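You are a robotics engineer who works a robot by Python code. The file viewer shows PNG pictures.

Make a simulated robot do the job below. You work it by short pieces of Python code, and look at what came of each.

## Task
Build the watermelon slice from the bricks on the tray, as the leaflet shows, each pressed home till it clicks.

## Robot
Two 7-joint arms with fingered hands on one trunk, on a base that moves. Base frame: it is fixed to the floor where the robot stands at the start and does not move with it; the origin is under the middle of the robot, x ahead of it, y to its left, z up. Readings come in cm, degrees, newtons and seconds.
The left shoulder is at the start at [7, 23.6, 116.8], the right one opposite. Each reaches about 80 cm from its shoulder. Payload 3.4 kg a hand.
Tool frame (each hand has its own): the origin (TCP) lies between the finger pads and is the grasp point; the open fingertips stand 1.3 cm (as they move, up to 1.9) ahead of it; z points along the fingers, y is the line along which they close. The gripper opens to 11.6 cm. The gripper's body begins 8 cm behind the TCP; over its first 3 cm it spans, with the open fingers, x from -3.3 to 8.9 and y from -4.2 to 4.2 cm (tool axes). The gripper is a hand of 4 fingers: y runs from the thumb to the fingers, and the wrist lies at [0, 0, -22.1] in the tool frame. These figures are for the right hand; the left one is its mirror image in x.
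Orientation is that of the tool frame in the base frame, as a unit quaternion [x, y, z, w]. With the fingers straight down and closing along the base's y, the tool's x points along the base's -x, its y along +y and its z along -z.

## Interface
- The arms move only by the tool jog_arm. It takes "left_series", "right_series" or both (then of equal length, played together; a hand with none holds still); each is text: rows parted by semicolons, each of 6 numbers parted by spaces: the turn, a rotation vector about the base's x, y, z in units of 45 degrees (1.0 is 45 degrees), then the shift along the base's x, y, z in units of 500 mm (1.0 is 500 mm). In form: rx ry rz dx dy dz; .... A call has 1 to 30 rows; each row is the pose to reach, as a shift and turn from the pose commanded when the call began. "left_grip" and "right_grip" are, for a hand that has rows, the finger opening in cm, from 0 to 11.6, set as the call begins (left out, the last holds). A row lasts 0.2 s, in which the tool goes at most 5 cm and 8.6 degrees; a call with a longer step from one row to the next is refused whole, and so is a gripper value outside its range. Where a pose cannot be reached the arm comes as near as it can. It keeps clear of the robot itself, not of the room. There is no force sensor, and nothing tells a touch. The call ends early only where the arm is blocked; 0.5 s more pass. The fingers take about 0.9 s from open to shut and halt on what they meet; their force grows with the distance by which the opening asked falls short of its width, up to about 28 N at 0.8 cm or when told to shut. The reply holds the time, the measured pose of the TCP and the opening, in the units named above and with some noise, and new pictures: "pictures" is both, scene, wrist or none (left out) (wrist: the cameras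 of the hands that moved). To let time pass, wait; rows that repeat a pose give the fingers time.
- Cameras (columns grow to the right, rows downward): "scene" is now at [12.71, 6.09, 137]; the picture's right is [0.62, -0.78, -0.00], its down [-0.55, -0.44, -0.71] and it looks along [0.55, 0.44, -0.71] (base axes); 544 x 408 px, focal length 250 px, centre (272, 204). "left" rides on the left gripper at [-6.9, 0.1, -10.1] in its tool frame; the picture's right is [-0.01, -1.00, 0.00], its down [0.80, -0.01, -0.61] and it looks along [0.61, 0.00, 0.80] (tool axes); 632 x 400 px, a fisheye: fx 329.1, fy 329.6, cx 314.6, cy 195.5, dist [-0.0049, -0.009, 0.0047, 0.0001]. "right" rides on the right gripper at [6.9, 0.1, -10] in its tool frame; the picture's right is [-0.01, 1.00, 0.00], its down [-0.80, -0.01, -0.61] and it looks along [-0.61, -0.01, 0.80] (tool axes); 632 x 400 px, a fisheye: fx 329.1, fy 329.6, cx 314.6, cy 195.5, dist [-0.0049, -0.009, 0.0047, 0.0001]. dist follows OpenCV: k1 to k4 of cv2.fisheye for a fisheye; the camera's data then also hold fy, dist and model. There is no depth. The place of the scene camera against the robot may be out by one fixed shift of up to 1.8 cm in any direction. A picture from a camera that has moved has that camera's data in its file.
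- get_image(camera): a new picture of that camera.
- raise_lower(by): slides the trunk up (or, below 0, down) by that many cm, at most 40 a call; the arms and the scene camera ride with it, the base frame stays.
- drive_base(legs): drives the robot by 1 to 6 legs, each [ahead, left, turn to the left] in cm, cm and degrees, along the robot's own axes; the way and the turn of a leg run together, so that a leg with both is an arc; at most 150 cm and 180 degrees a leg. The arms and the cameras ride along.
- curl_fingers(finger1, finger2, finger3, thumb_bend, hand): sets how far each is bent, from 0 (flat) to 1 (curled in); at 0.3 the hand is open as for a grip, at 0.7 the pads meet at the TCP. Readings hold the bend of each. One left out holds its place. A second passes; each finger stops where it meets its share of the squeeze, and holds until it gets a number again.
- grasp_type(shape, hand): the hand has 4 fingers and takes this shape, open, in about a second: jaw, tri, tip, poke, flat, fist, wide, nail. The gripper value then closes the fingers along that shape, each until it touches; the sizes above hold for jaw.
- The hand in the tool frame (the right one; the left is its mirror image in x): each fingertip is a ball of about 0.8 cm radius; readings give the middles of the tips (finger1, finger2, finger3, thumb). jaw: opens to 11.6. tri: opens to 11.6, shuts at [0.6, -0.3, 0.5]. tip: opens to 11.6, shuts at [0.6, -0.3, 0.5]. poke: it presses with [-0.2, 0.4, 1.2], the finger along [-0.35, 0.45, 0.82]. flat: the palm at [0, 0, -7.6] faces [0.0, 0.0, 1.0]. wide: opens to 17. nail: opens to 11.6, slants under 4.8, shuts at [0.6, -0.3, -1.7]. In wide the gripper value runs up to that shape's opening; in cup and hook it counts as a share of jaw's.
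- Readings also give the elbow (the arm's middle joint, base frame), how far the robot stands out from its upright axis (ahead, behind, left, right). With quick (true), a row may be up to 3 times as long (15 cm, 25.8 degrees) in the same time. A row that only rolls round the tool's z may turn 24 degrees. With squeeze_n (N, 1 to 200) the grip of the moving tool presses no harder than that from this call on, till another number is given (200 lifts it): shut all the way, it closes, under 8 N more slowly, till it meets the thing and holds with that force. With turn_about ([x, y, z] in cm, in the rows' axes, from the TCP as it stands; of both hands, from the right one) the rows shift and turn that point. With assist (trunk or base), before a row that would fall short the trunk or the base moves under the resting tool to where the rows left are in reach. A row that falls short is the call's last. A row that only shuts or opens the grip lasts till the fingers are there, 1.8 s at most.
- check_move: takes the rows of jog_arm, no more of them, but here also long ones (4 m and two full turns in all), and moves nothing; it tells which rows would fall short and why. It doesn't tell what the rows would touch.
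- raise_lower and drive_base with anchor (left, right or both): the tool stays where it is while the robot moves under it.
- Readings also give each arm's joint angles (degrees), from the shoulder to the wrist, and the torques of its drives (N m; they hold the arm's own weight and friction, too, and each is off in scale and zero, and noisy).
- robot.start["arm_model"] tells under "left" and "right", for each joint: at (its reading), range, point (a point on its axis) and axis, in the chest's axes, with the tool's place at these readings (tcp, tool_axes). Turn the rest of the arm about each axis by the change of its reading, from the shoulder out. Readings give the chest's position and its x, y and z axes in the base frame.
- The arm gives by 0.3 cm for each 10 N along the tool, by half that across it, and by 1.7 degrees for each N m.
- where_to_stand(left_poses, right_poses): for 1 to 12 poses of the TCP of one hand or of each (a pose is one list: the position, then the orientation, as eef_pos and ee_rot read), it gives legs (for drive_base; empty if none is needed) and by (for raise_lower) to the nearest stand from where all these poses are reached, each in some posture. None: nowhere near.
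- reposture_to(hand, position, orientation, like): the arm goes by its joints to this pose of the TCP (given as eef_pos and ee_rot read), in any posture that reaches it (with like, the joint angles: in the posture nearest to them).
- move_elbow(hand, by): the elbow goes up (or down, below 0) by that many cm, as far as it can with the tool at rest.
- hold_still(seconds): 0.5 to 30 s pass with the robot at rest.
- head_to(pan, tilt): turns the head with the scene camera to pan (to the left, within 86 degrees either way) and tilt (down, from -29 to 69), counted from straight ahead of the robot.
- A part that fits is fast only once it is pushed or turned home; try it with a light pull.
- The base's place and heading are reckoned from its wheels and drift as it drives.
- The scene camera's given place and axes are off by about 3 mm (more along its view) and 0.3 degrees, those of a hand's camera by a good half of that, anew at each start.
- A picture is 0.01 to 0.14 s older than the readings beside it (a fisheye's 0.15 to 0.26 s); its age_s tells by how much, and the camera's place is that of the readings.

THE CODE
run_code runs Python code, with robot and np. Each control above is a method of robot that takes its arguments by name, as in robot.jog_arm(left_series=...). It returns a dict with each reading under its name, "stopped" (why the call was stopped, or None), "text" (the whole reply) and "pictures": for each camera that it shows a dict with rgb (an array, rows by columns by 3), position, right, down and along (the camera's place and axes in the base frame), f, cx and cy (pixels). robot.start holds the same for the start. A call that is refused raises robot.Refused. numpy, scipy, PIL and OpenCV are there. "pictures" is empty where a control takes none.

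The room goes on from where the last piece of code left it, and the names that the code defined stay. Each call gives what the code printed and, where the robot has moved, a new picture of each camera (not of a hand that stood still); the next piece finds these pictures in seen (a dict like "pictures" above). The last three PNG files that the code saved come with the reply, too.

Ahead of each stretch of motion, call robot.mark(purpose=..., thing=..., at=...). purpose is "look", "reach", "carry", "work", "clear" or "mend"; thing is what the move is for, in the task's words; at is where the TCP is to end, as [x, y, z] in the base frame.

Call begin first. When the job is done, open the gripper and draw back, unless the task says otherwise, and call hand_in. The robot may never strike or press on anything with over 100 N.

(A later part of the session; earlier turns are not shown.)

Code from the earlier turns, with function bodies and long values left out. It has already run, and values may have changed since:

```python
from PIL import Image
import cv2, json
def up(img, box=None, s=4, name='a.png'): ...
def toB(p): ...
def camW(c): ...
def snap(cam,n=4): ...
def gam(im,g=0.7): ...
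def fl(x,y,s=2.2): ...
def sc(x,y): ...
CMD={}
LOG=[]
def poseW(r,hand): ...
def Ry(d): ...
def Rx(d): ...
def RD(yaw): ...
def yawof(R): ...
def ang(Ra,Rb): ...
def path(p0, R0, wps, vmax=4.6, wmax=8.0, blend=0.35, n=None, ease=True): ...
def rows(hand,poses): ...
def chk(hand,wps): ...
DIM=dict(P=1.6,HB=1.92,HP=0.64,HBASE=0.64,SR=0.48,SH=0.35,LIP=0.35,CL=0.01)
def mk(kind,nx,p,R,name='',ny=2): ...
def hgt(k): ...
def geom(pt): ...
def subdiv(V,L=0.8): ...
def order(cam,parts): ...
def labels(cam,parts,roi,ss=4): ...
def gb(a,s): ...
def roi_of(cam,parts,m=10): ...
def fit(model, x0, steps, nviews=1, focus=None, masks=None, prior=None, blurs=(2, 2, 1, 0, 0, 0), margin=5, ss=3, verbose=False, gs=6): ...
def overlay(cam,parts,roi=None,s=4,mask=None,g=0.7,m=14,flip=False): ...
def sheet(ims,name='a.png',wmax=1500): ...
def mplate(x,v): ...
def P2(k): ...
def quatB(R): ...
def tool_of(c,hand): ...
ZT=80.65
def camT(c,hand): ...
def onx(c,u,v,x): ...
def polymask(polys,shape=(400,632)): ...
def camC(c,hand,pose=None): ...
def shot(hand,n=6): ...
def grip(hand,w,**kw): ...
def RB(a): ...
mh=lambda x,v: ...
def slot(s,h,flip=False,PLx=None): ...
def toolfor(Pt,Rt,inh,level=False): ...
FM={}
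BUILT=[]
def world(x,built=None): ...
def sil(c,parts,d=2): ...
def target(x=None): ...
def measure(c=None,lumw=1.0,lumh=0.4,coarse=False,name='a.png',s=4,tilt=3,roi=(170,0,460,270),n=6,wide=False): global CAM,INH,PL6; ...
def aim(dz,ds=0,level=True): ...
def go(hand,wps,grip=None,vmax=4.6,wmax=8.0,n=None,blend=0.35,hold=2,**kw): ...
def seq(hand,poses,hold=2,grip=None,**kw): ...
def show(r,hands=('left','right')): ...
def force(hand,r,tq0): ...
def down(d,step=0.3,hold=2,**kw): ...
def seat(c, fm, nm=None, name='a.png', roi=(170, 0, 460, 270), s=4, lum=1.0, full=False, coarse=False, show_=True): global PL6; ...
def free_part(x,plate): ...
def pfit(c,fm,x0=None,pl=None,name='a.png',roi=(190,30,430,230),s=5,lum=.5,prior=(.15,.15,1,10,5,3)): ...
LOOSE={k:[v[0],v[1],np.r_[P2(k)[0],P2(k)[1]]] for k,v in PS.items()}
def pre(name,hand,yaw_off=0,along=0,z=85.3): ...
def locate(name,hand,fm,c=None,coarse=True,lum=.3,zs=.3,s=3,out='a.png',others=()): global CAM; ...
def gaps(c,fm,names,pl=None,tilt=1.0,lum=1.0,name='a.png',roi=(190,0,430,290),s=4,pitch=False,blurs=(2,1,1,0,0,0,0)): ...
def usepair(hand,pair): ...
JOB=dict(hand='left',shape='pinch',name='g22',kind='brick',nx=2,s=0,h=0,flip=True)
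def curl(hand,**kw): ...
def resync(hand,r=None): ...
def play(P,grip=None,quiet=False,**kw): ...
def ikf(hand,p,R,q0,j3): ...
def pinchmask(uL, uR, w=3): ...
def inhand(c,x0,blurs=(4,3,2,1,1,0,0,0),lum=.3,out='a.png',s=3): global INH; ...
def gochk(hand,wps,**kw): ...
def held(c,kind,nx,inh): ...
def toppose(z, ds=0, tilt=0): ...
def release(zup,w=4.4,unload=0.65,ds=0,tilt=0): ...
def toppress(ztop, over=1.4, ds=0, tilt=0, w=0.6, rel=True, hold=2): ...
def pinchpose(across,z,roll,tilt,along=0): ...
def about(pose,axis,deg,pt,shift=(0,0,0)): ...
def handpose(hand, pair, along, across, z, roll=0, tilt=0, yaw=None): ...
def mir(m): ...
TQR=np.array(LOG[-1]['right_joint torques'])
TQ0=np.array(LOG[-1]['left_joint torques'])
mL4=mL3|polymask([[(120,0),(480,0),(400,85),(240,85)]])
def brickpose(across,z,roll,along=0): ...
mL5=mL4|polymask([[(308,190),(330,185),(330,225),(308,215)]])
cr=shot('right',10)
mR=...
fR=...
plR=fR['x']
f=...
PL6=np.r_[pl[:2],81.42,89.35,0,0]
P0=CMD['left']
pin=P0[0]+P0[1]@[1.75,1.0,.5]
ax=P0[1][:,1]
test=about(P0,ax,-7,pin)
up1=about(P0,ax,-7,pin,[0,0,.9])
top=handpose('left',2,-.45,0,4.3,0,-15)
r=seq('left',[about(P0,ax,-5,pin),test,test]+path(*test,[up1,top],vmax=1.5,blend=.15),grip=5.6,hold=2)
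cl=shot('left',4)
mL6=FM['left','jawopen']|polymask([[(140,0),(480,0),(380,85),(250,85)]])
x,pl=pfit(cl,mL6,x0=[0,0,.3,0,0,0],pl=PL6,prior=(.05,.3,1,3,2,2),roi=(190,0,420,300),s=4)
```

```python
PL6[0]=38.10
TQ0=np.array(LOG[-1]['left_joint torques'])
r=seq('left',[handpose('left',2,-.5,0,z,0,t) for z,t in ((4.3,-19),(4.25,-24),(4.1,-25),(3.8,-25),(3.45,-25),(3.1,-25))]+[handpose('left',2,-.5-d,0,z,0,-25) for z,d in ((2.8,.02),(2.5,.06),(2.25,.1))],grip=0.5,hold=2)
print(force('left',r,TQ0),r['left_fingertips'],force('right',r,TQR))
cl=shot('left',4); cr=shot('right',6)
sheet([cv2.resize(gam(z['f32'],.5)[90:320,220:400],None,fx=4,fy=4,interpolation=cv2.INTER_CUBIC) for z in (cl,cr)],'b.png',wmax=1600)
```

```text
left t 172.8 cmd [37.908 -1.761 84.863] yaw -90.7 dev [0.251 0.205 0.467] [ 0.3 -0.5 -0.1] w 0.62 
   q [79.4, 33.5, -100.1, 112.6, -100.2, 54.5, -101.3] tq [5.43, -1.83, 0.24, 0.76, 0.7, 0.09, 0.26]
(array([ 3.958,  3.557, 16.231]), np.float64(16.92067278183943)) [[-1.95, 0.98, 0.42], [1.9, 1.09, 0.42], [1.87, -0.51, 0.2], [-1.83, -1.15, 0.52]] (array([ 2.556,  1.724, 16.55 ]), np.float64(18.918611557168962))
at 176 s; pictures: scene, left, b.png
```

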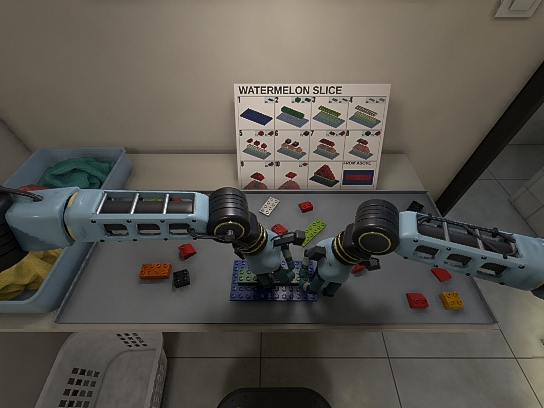

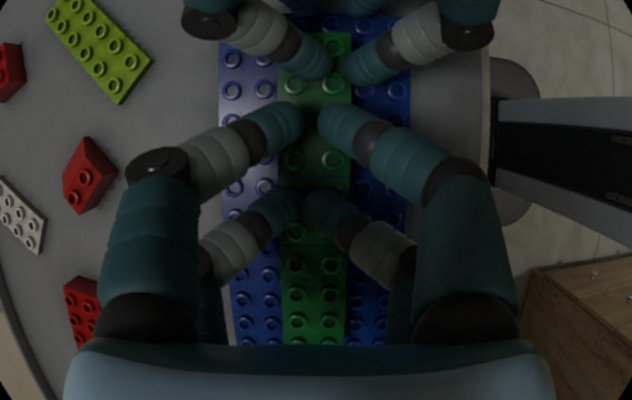

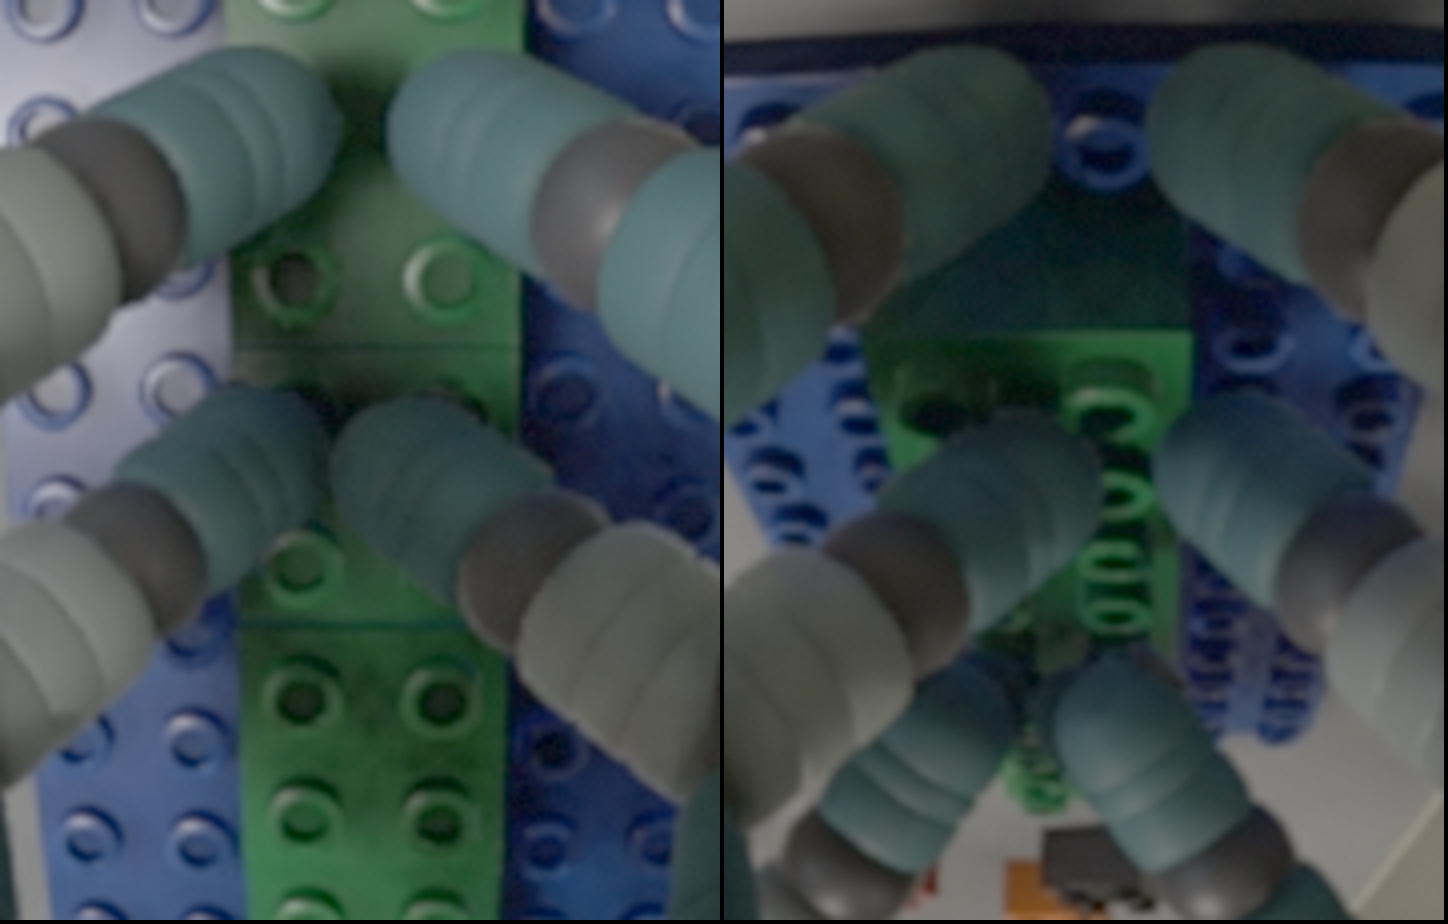

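```python
import inspect
BUILT=[b for b in BUILT if b[0]!='g22']+[('g22','brick',2,0,0,True)]
cl=shot('left',6); cr=shot('right',6)
Image.fromarray(np.vstack([gam(cl['rgb']),gam(cr['rgb'])])).resize((1264,1600)).save('b.png')
print(BUILT,PL6)
print({h:(CMD[h][0],yawof(CMD[h][1])) for h in CMD})
x=gaps(cl,FM['left','jawpress'],['g2','g22','g1'])
```

```text
[('g2', 'brick', 4, 4.8, 0, True), ('g1', 'brick', 4, -4.8, 0, True), ('g22', 'brick', 2, 0, 0, True)] [38.1    0.212 81.42  89.35   0.     0.   ]
{'right': (array([37.111, -7.813, 82.891]), np.float64(88.31320921111886)), 'left': (array([37.908, -1.761, 84.863]), np.float64(-90.65))}
plate [37.966  0.22  81.433 90.015  1.715 -1.11 ] gaps {'g2': 0.293, 'g22': 0.77, 'g1': 0.145} +- [0.037 0.098 0.053] roll,pitch [] [8.7]
at 176 s; pictures: b.png, a.png
```

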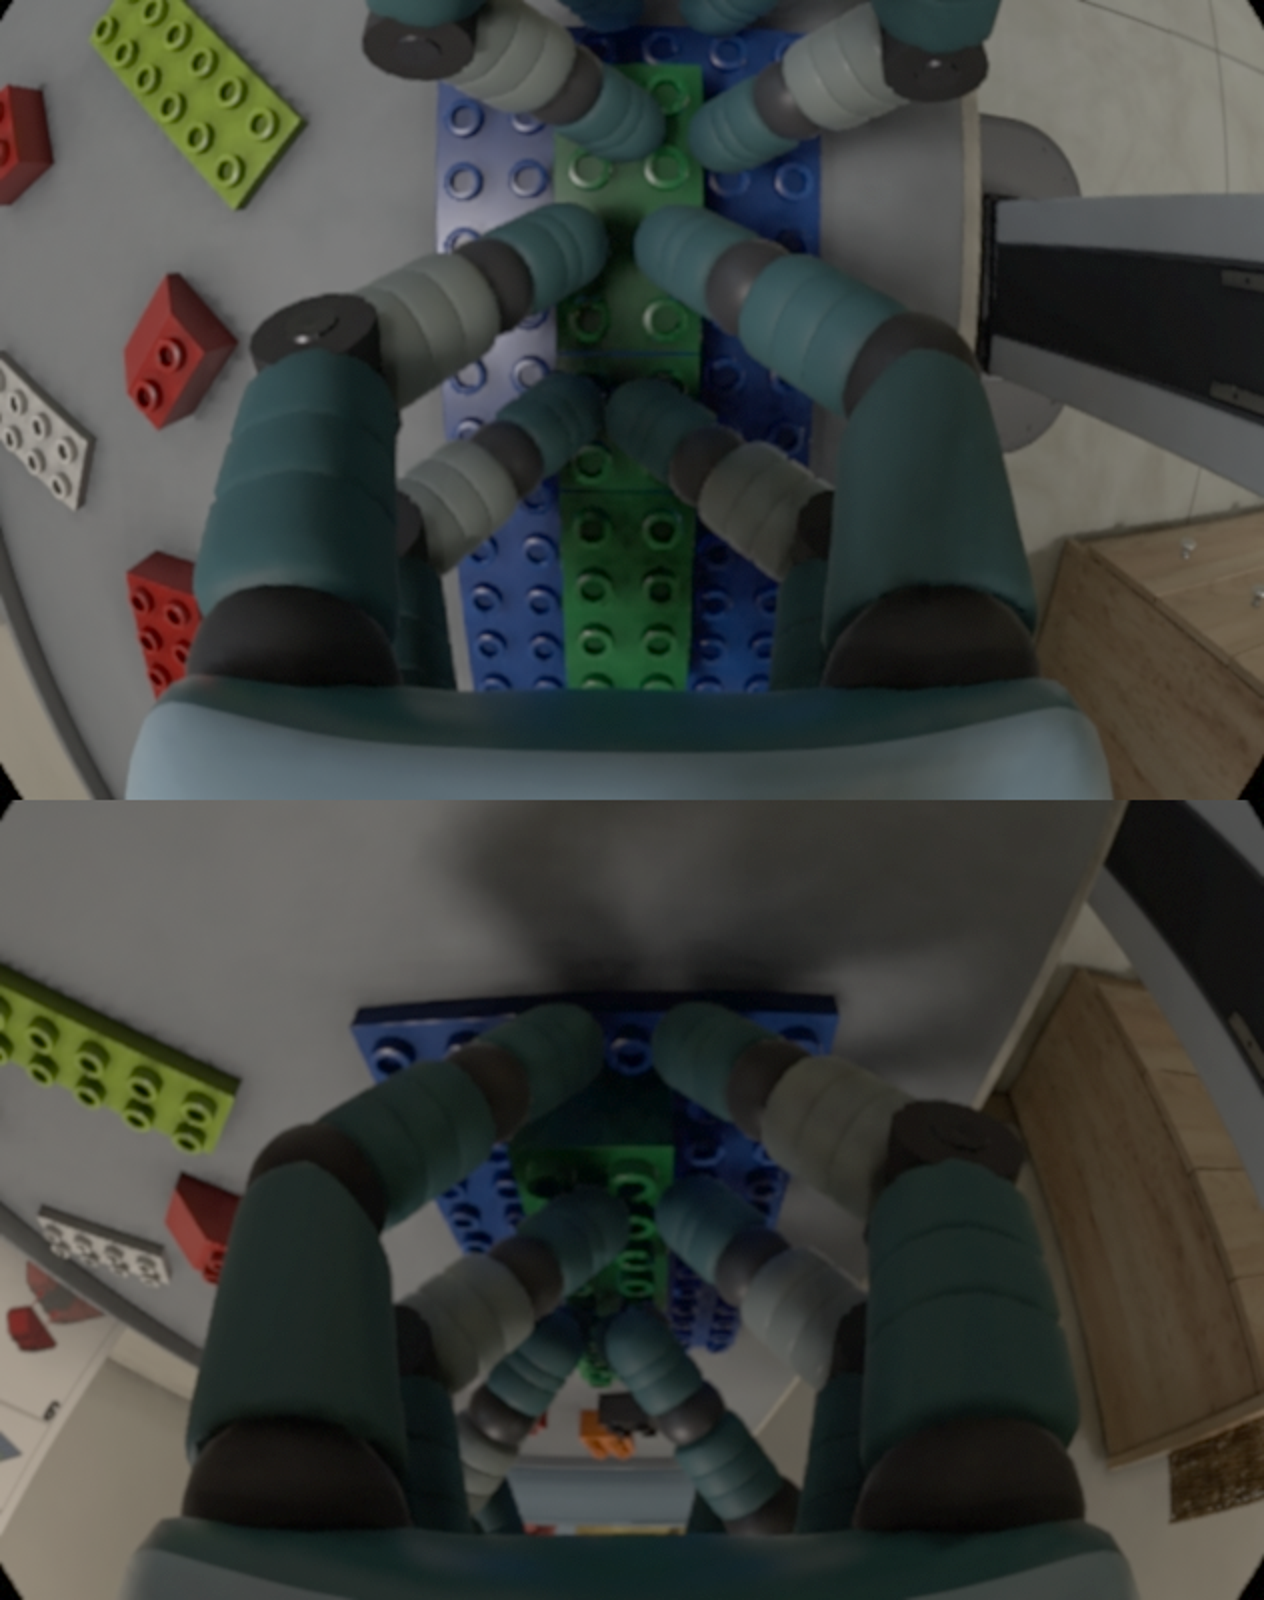

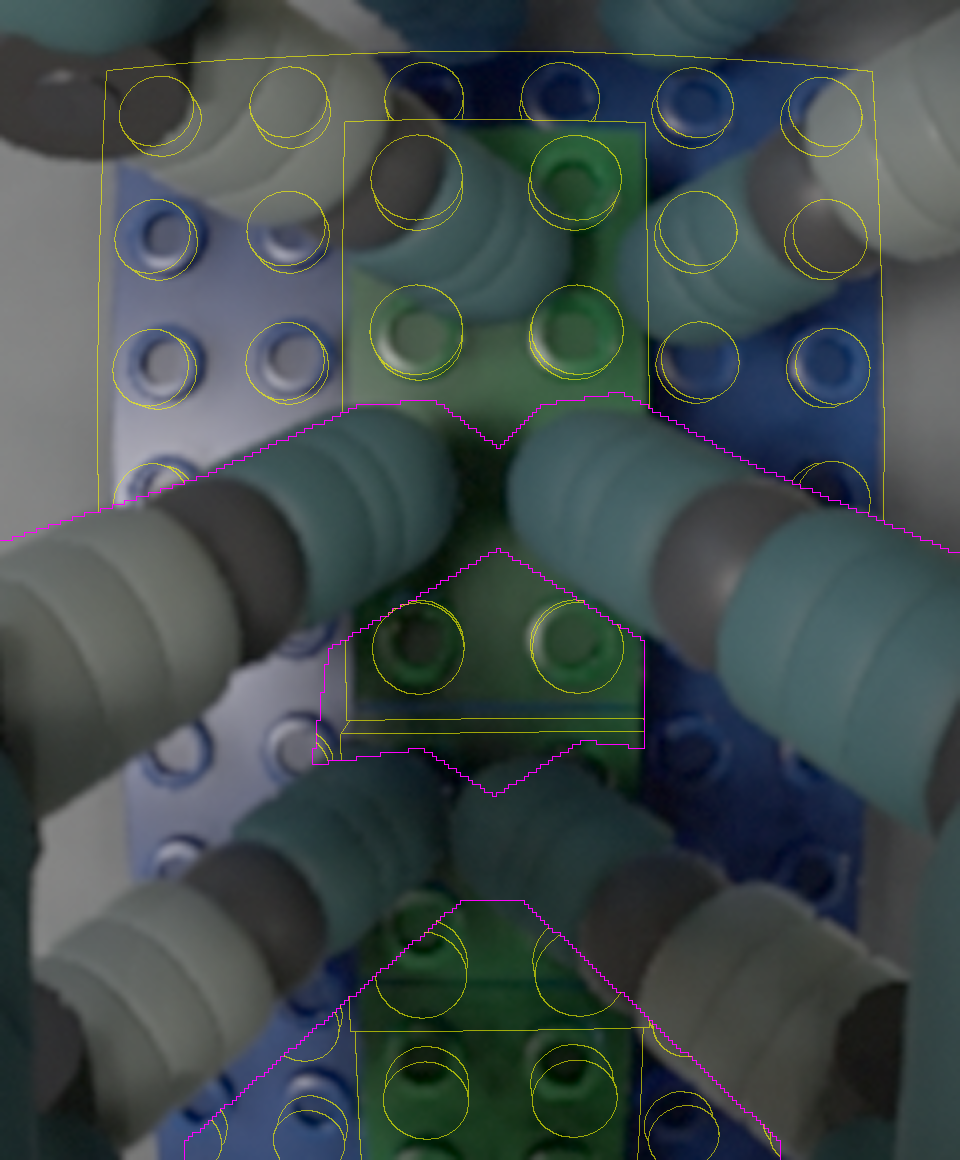

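```python
print(DIM, ZT)
k,nx,x=LOOSE['l6']; print(LOOSE['l6'])
import copy
D0=dict(DIM)
for hp in [0.56,0.64,0.72,0.8,0.96]:
    key=[kk for kk in DIM if 'PL' in kk.upper() or kk in('HP',)]
    break
print(key)
Image.fromarray(np.hstack([overlay(cl,[mk(k,nx,[x[0],x[1],ZT],x[2])],roi=(30,0,170,120),s=5),overlay(cr,[mk(k,nx,[x[0],x[1],ZT],x[2])],roi=(0,65,140,185),s=5)])).save('a.png')
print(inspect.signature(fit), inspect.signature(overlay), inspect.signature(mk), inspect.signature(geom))
```

```text
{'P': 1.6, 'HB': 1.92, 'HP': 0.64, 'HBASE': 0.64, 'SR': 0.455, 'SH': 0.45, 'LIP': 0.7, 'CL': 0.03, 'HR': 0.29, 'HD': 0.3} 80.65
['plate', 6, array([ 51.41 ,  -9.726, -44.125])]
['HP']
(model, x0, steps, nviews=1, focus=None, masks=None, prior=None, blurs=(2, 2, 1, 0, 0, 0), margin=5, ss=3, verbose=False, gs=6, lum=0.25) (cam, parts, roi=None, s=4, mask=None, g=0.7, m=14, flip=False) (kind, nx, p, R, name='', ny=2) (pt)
at 176 s; pictures: a.png
```

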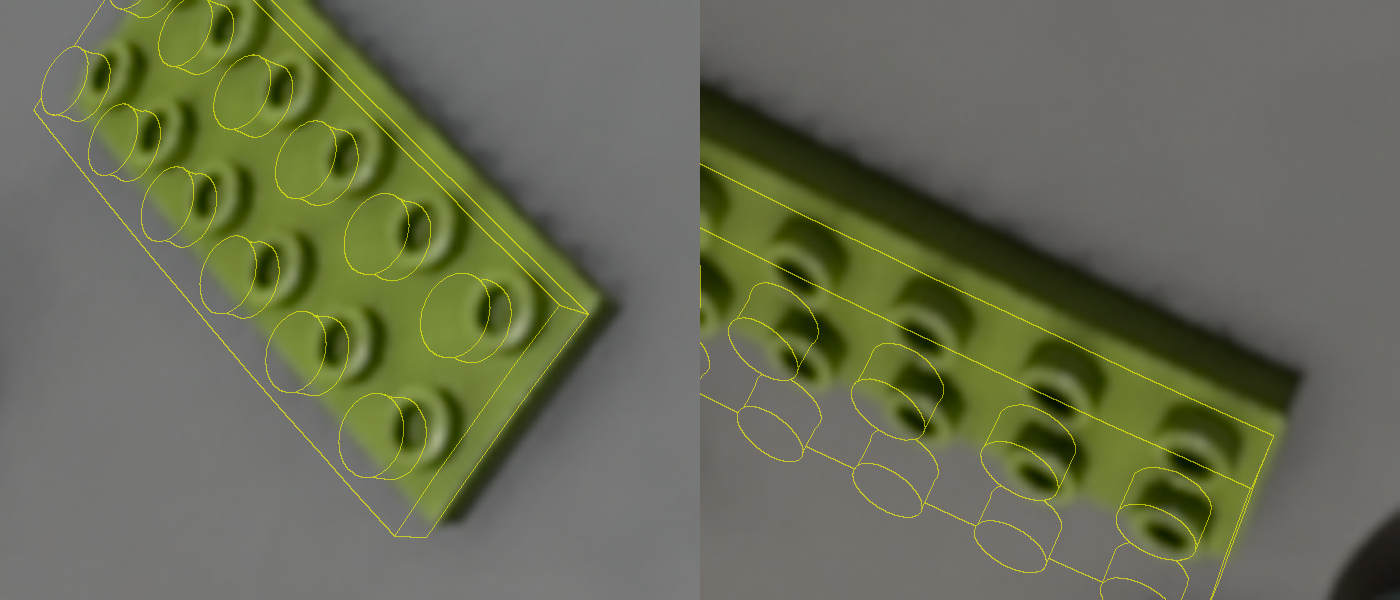

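```python
def mm(y,v):
    DIM['HP']=y[4]
    return ([cl,cr][v],[mk('plate',6,[y[0],y[1],y[3]],y[2])])
f=fit(mm,[50.7,-10.1,-44,ZT,.64],[.03,.03,.5,.05,.04],nviews=2,blurs=(4,3,2,1,1,0,0,0),lum=.5)
print(f['x'],f['sd'],f['rms'])
Image.fromarray(np.hstack([overlay(cl,mm(f['x'],0)[1],roi=(30,0,170,120),s=5),overlay(cr,mm(f['x'],1)[1],roi=(0,65,140,185),s=5)])).save('a.png')
DIM['HP']=.64
```

```text
[ 51.272  -9.914 -44.536  79.895   0.633] [0.005 0.003 0.061 0.007 0.006] [4.9, 3.3]
at 176 s; pictures: a.png
```

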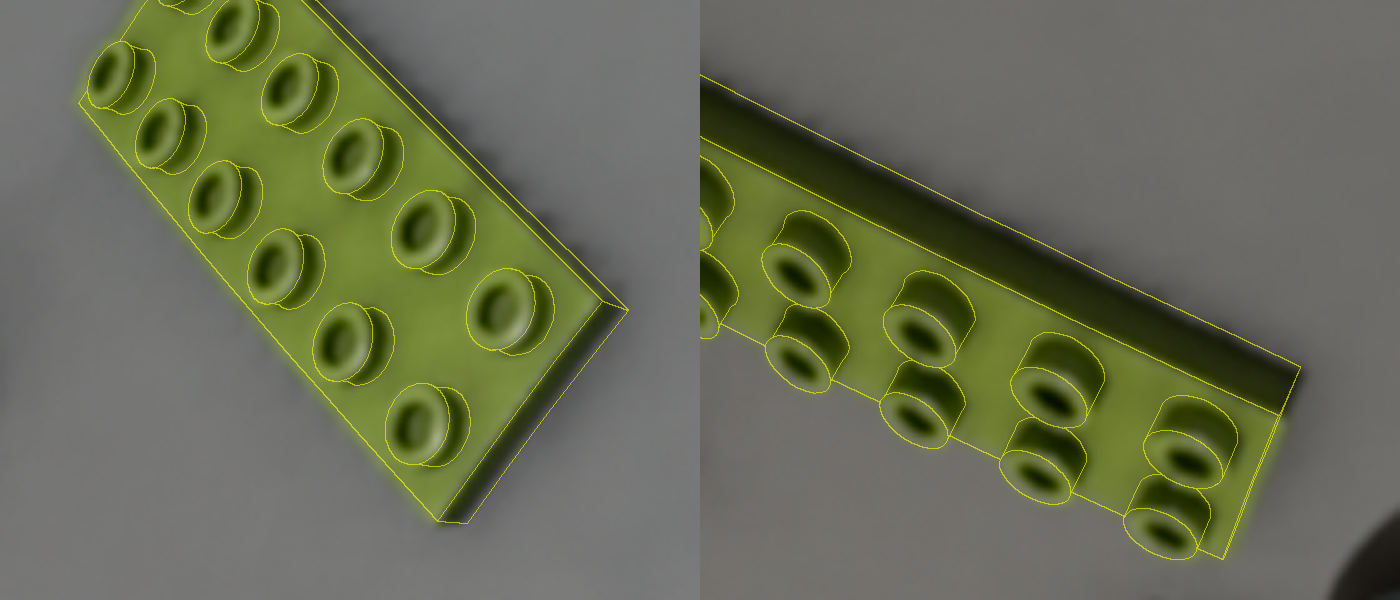

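```python
LOOSE['l6'][2]=np.array([51.27,-9.91,-44.5])
usepair('left',0); usepair('right',0)
P={h:path(*CMD[h],[(CMD[h][0]+[0,0,3.0],CMD[h][1])],n=3) for h in CMD}
for h in P: P[h]=P[h]+[P[h][-1]]
robot.mark(purpose='clear',thing='green 2x2 brick',at=toB(P['left'][-1][0]).tolist())
r=play(P)
cl=shot('left',6); cr=shot('right',6)
Image.fromarray(np.vstack([gam(cl['rgb']),gam(cr['rgb'])])).resize((1264,1600)).save('b.png')
```

```text
right t 178.0 cmd [37.111 -7.813 85.891] yaw 88.3 dev [-0.089 -0.032 -0.051] [-0.1 -0.  -0. ] w 0.84 
   q [60.1, 51.4, -78.6, 123.8, 73.9, -70.9, -108.7] tq [8.36, 1.37, 5.33, 2.48, 0.08, 0.45, 0.05]
left t 178.0 cmd [37.908 -1.761 87.863] yaw -90.7 dev [ 0.165  0.022 -0.093] [-0.1 -0.   0.1] w 0.54 
   q [81.4, 34.4, -98.0, 114.8, -97.6, 56.7, -100.5] tq [11.3, 0.06, 6.08, 0.73, 0.12, -0.52, 0.1]
at 178 s; pictures: scene, right, left, b.png
```

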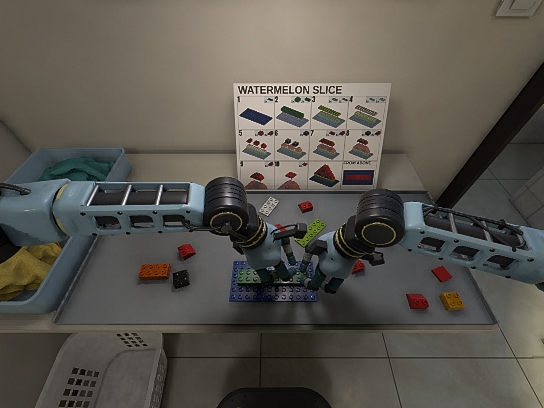

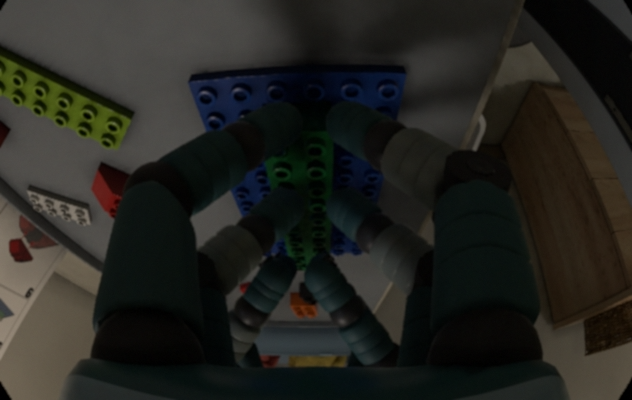

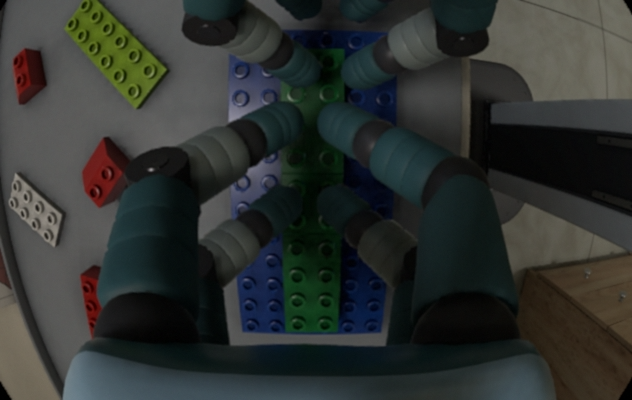

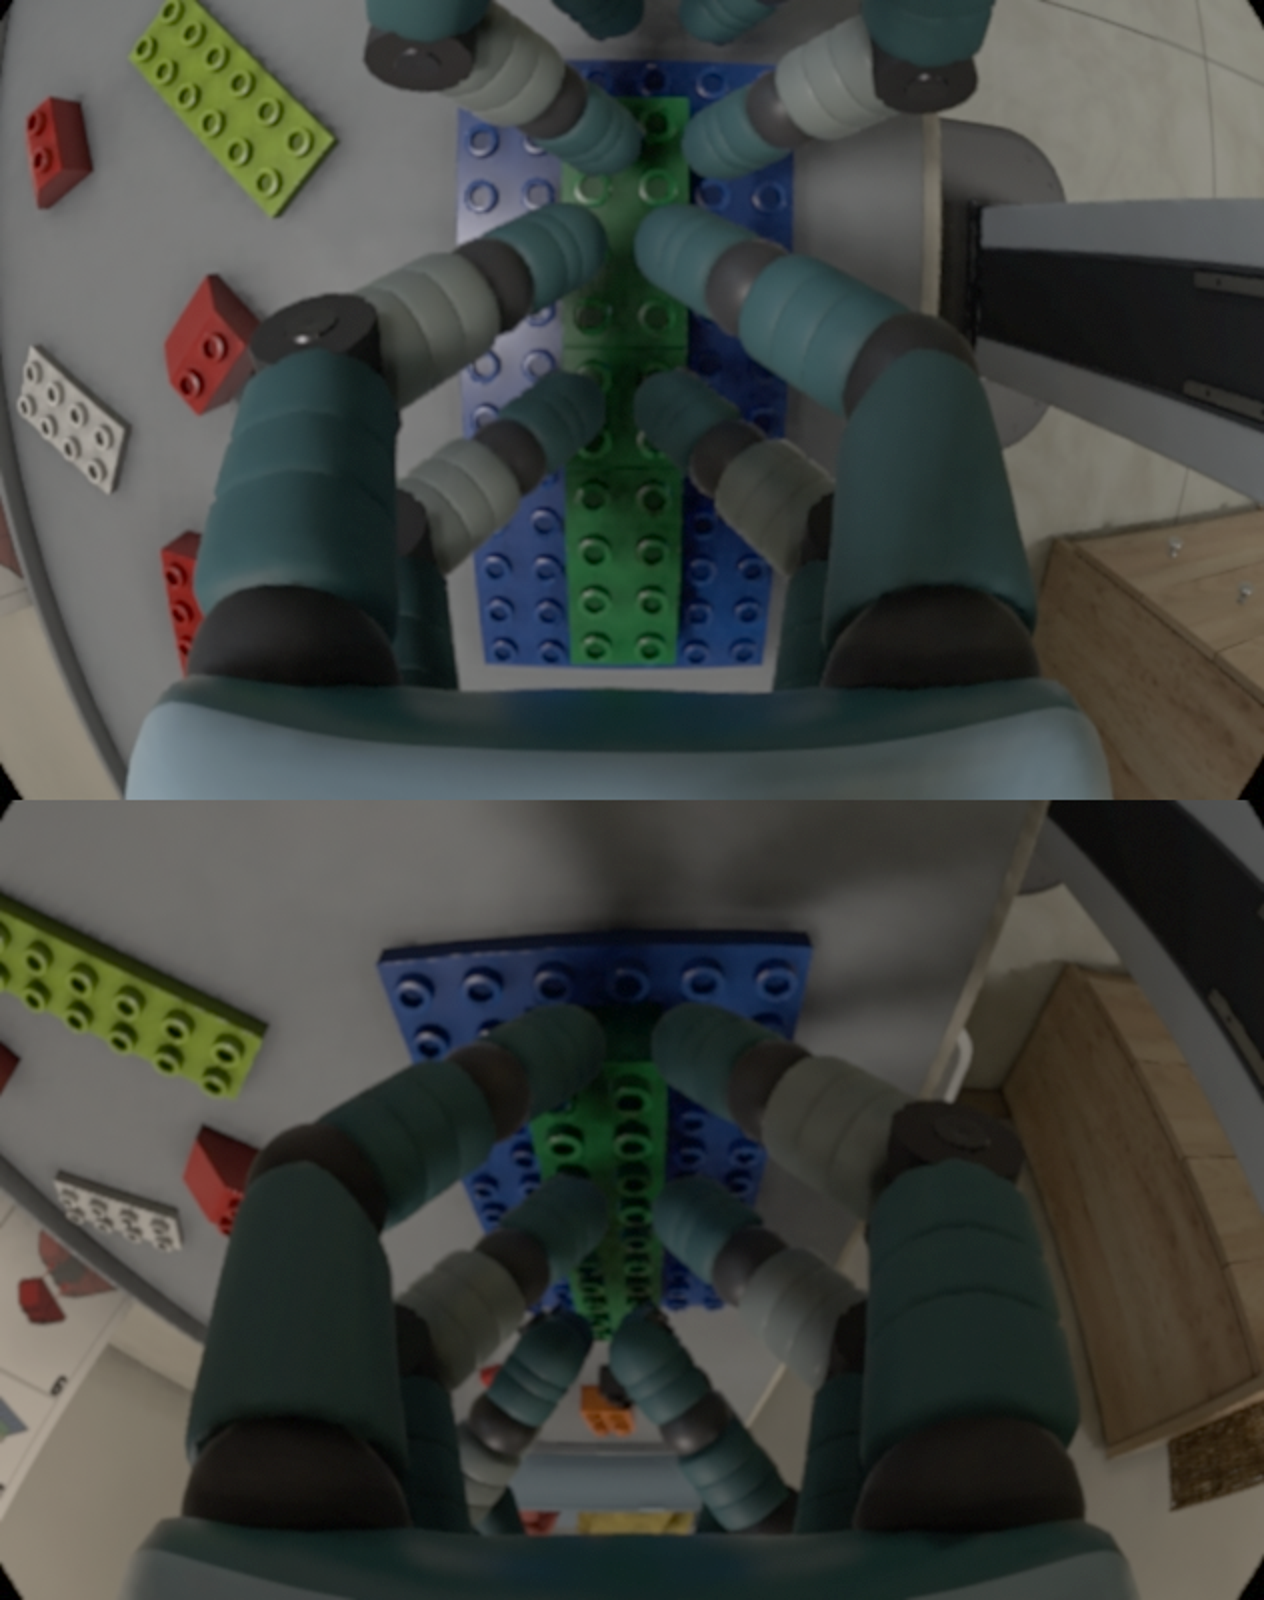

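```python
ml=FM['left','jawpress']|polymask([[(170,0),(170,40),(300,92),(326,88),(326,55),(280,20),(270,0)],[(338,55),(338,92),(365,92),(500,45),(500,0),(390,0)]])
x=gaps(cl,ml,['g2','g22','g1'],roi=(200,0,430,345),s=3,blurs=(3,2,1,1,0,0,0))
mr=FM['right','press13']|polymask([[(220,400),(230,300),(275,250),(300,250),(305,280),(315,248),(330,250),(400,340),(400,400)]])
x2=gaps(cr,mr,['g2','g22','g1'],roi=(180,50,420,290),s=4,name='b.png',blurs=(3,2,1,1,0,0,0))
```

```text
plate [38.075  0.317 81.449 89.526  0.075 -0.098] gaps {'g2': 0.023, 'g22': 0.569, 'g1': 0.054} +- [0.017 0.069 0.057] roll,pitch [] [7.4]
plate [37.965  0.096 81.533 89.389 -0.191 -0.254] gaps {'g2': 0.021, 'g22': 0.016, 'g1': 0.007} +- [0.037 0.022 0.008] roll,pitch [] [4.3]
at 178 s; pictures: a.png, b.png
```

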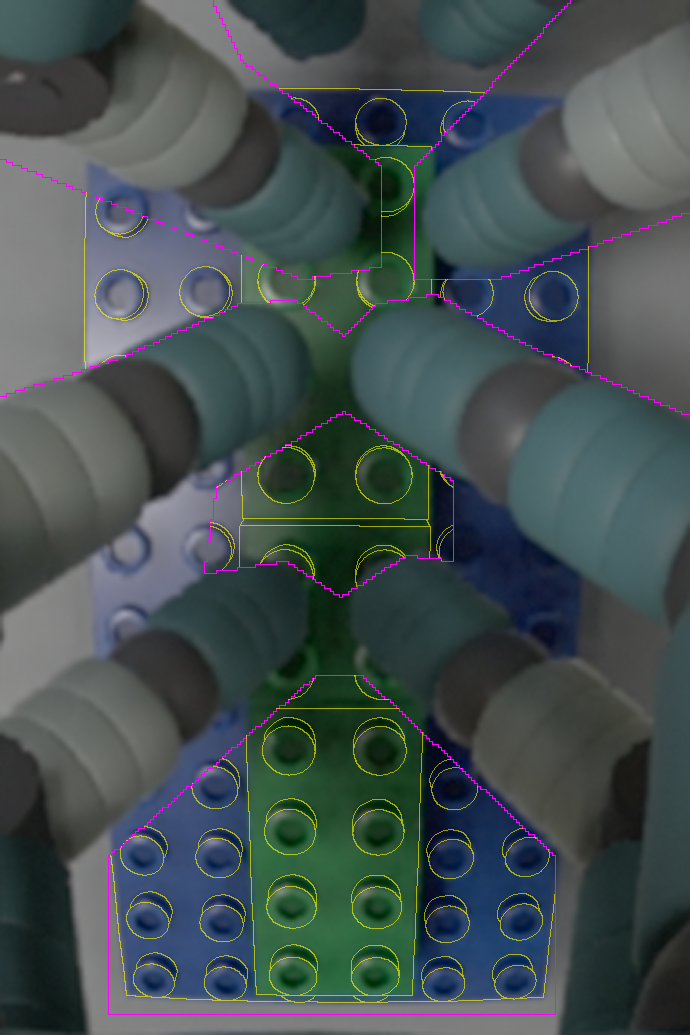

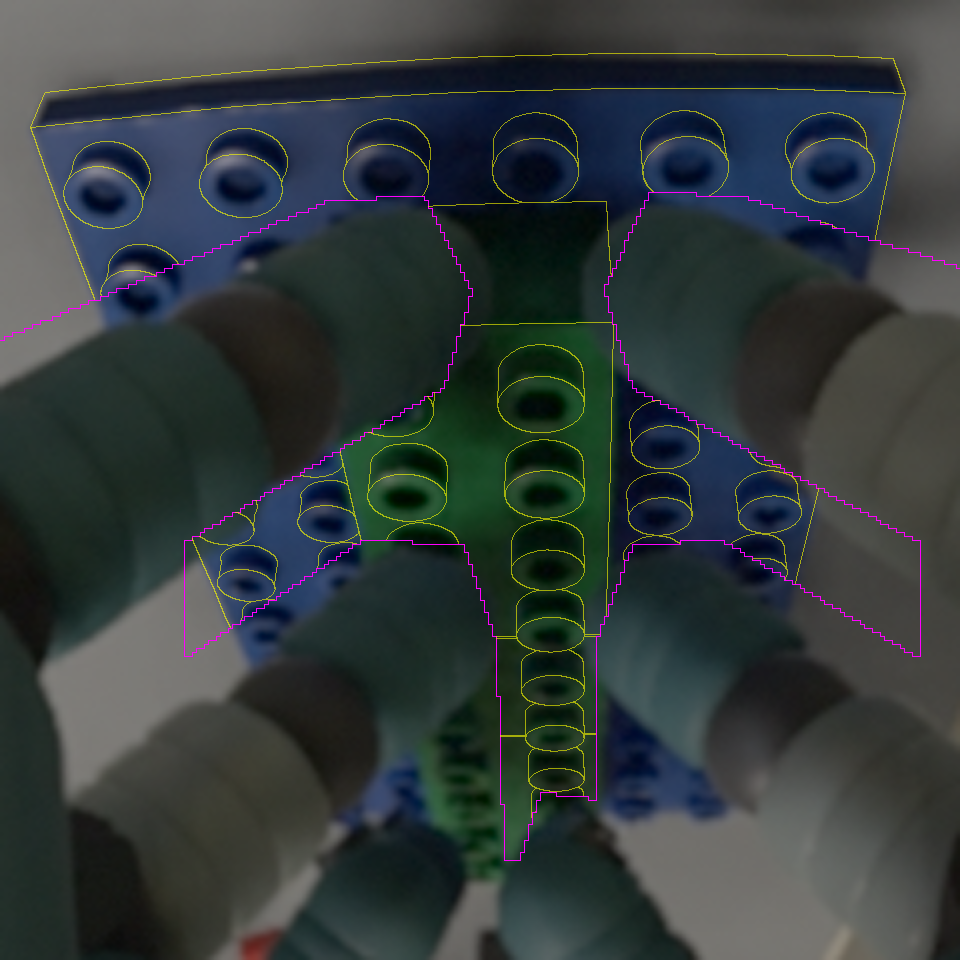

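```python
PL6=np.array([38.05,0.25,81.44,89.45,0,0])
def both(wp,grips=None,hold=2,chk=True,**kw):
    P={h:path(*CMD[h],w,**kw) for h,w in wp.items()}; n=max(len(p) for p in P.values())
    P={h:(p+[p[-1]]*(n-len(p)+hold)) for h,p in P.items()}
    if chk:
        for h in P:
            Q=P[h][::int(np.ceil(len(P[h])/29))]+[P[h][-1]]
            t=robot.check_move(**{h+'_series':rows(h,Q)})['text']
            if 'every row' not in t: print(h,t); raise RuntimeError('not in reach')
    return play(P,grips)
pr=pre('l6','right',180,0,84.4); pl=pre('l4','left',0,0,85.0)
for h,w in (('right',[(pr[0]+[0,0,2.5],pr[1]),(pr[0]-[0,0,3],pr[1])]),('left',[(pl[0]+[0,0,3],pl[1]),(pl[0]-[0,0,3.5],pl[1])])):
    Q=path(*CMD[h],w); print(h,len(Q),robot.check_move(**{h+'_series':rows(h,Q)})['text'][:600])
```

```text
right 9 every row is in reach
right fingertips at the last pose, as now bent (base frame): [[69.0, 36.6, 80.9], [65.7, 38.3, 80.9], [66.8, 40.5, 80.9], [70.2, 38.7, 81.0]]
left 12 every row is in reach
left fingertips at the last pose, as now bent (base frame): [[65.3, 85.4, 81.1], [61.6, 86.2, 81.0], [61.2, 84.0, 81.0], [64.9, 83.4, 81.0]]
at 178 s; pictures: scene
```

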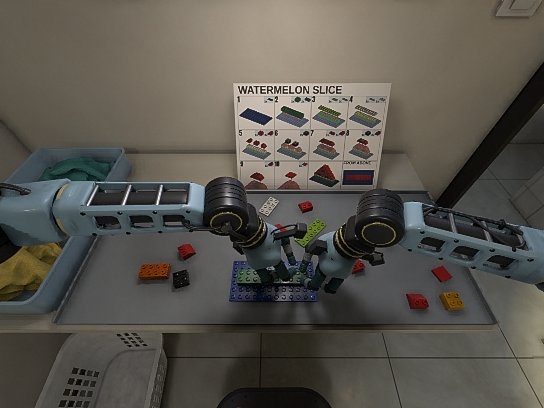

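```python
robot.mark(purpose='reach',thing='lime 2x6 plate and lime 2x4 plate',at=toB(pr[0]).tolist())
r=both({'right':[(pr[0]+[-3,0,2.8],pr[1]),pr],'left':[(pl[0]+[-2,-3,3],pl[1]),pl]},{'right':4.6,'left':4.6},chk=False)
FM['right','jawopen']=cv2.dilate(mir(FM['left','jawopen']),np.ones((5,5),np.uint8))
cl=shot('left',6); cr=shot('right',6)
xr=locate('l6','right',FM['right','jawopen'],cr,out='a.png'); xl=locate('l4','left',FM['left','jawopen'],cl,out='b.png')
print(r['right_fingertips'],r['left_fingertips'])
```

```text
right t 181.4 cmd [51.262 -9.804 84.4  ] yaw 135.5 dev [-0.184  0.076  0.01 ] [0.1 0.1 0. ] w 4.59 
   q [73.8, 27.0, -85.6, 83.0, 76.0, -85.1, -169.4] tq [13.23, -0.61, 5.7, 1.06, -0.08, 0.18, 0.05]
left t 181.4 cmd [60.05  35.746 85.   ] yaw -26.6 dev [ 0.037  0.002 -0.18 ] [ 0.1  0.2 -0.1] w 4.6 
   q [83.2, 37.5, -98.3, 47.9, -85.8, 77.2, -106.1] tq [15.65, 0.78, 4.18, -0.99, 0.01, -0.06, 0.16]
locate l6 [ 51.367  -9.869 -44.762  80.923] moved [ 0.097  0.041 -0.262] [1.7]
locate l4 [ 60.214  35.936 -27.123  80.884] moved [-0.046  0.105 -0.516] [2.1]
[[1.93, 3.14, 0.44], [-1.93, 3.07, 0.47], [-1.98, -3.06, 0.45], [1.89, -3.18, 0.32]] [[-1.9, 3.09, 0.46], [1.92, 3.13, 0.52], [1.88, -3.11, 0.48], [-1.83, -3.12, 0.51]]
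at 181 s; pictures: scene, right, left, a.png, b.png
```

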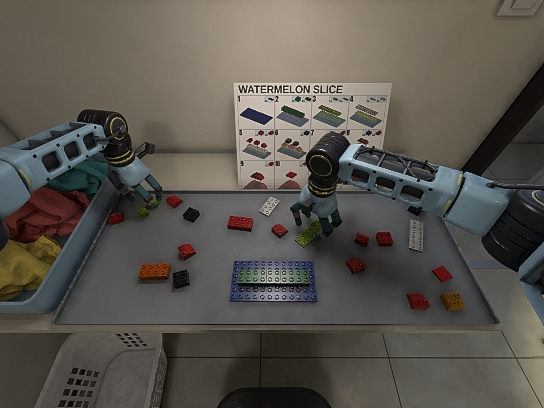

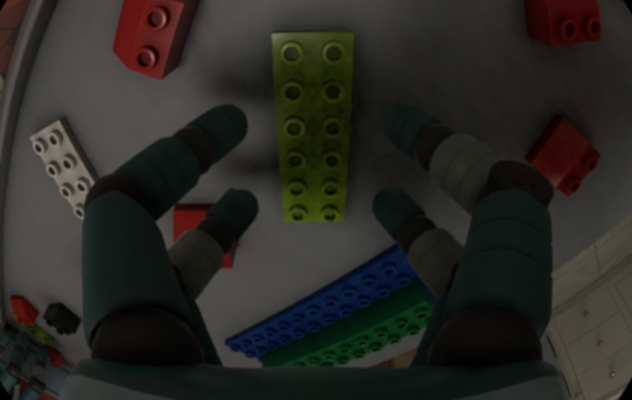

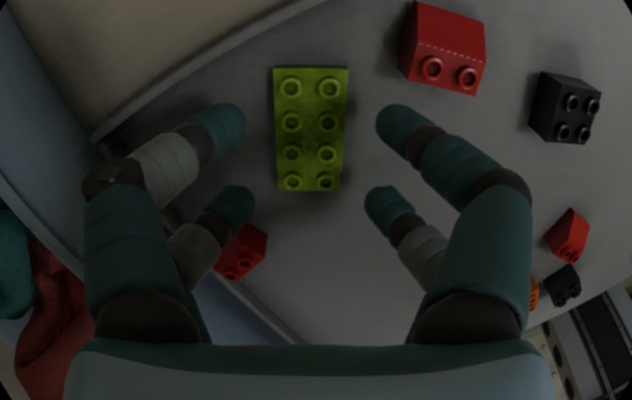

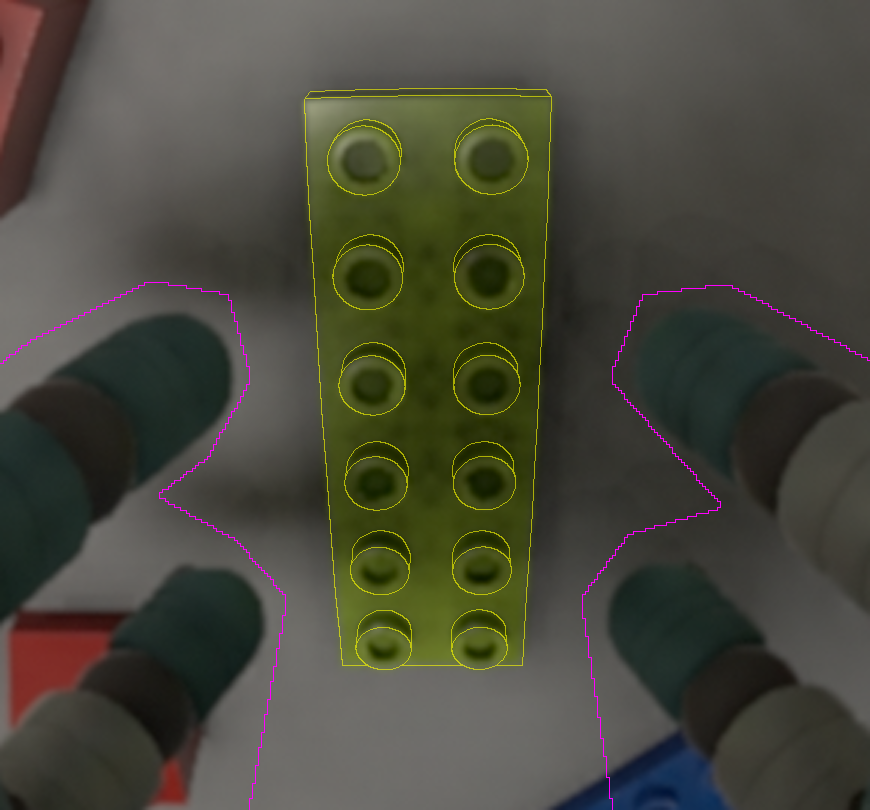

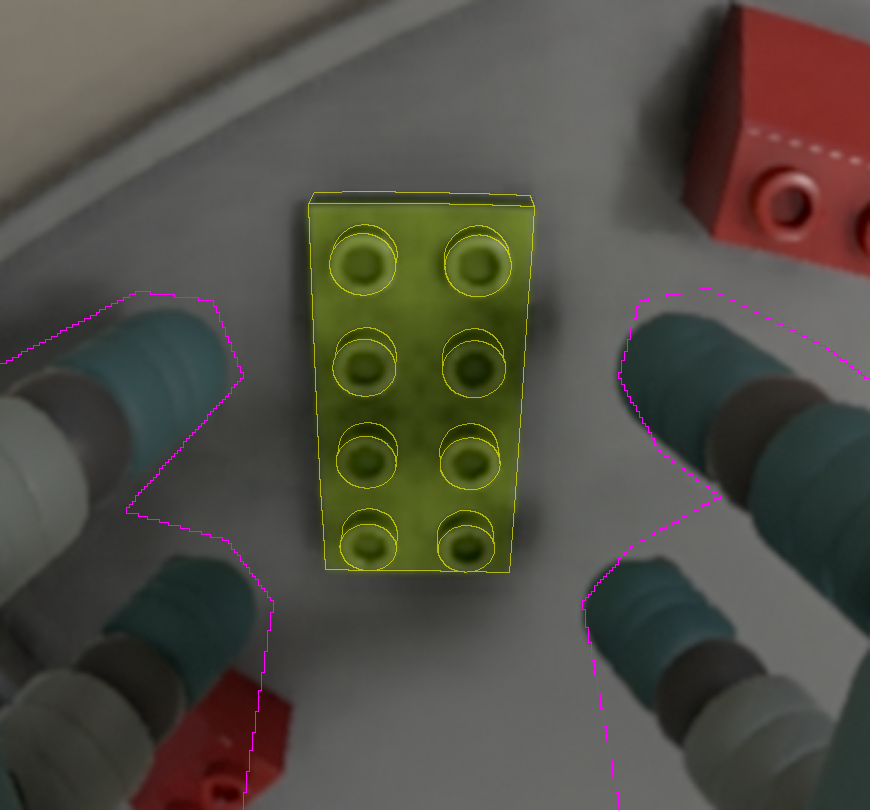

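```python
JOB.update(hand='right',shape='jaw',name='l6',kind='plate',nx=6,s=3.2,h=1.92,flip=True)
p,R=pre('l6','right',180,0,81.85)
robot.mark(purpose='reach',thing='lime 2x6 plate',at=toB(p).tolist())
tq=np.array(r['right_joint torques'])
r=seq('right',[(p+[0,0,1.7],R),(p+[0,0,.8],R),(p+[0,0,.3],R),(p,R)],hold=2)
print(force('right',r,tq),r['right_fingertips'])
cr=shot('right',4); x=locate('l6','right',FM['right','jawopen'],cr,coarse=False,out='a.png')
```

```text
right t 182.6 cmd [51.359 -9.763 81.85 ] yaw 135.2 dev [-0.148  0.13   0.3  ] [ 0.3 -0.   0.3] w 4.67 
   q [71.6, 25.9, -86.5, 80.4, 74.5, -82.6, -170.5] tq [9.64, -0.55, 3.43, 1.14, -0.13, 0.28, 0.01]
(array([ 0.846, -0.57 ,  7.286]), np.float64(7.641051967737994)) [[1.93, 3.14, 0.44], [-1.93, 3.07, 0.47], [-1.92, -3.17, 0.47], [1.89, -3.18, 0.32]]
locate l6 [ 51.358  -9.895 -45.049  80.695] moved [-0.008 -0.026 -0.286] [1.6]
at 183 s; pictures: scene, right, a.png
```

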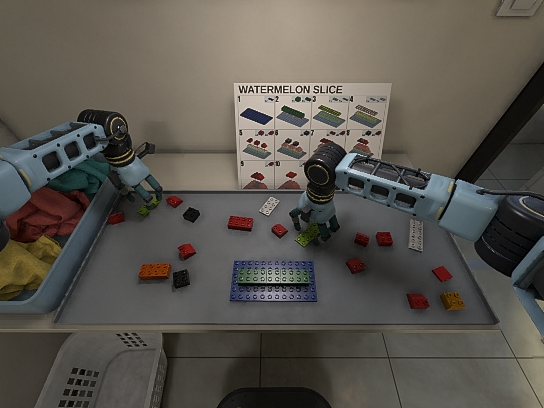

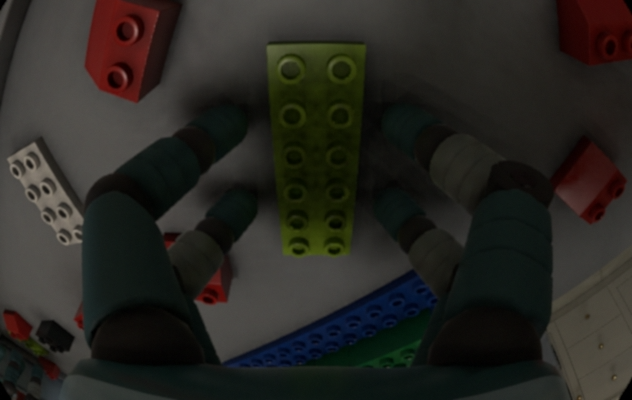

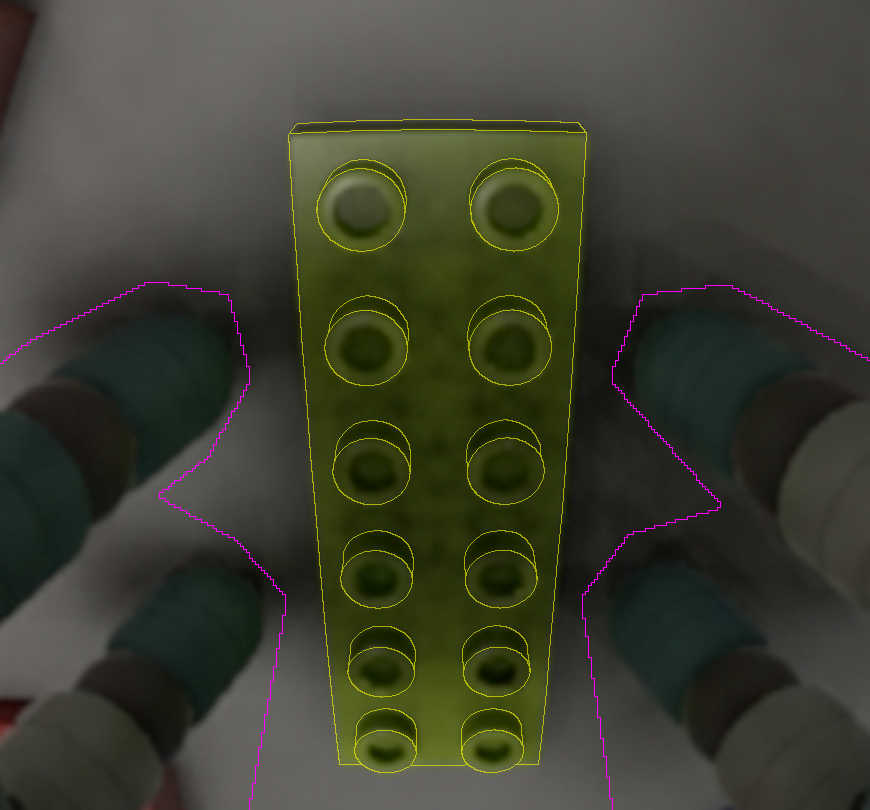

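```python
p,R=CMD['right']
r=play({'right':[(p+[0,0,.1],R)]*6},{'right':0},squeeze_n=8)
print(force('right',r,tq),r['right_fingertips'],r['right_bend'])
cr=shot('right',4); up(gam(cr['rgb']),(170,20,460,280),4,'a.png')
```

```text
right t 184.4 cmd [51.359 -9.763 81.95 ] yaw 135.2 dev [-0.156  0.101  0.58 ] [-0.  -0.3  0.3] w 1.11 
   q [71.9, 25.8, -86.4, 80.6, 74.4, -82.8, -170.2] tq [5.97, 0.36, 1.23, 0.17, -0.07, 0.03, -0.03]
(array([ 0.958,  0.423, 14.947]), np.float64(15.684291100627552)) [[1.9, 1.69, 0.42], [-1.93, 1.54, 0.48], [-1.91, -1.29, 0.49], [1.87, -1.23, 0.48]] [0.64, 0.65, 0.66, 0.67]
at 184 s; pictures: scene, right, a.png
```

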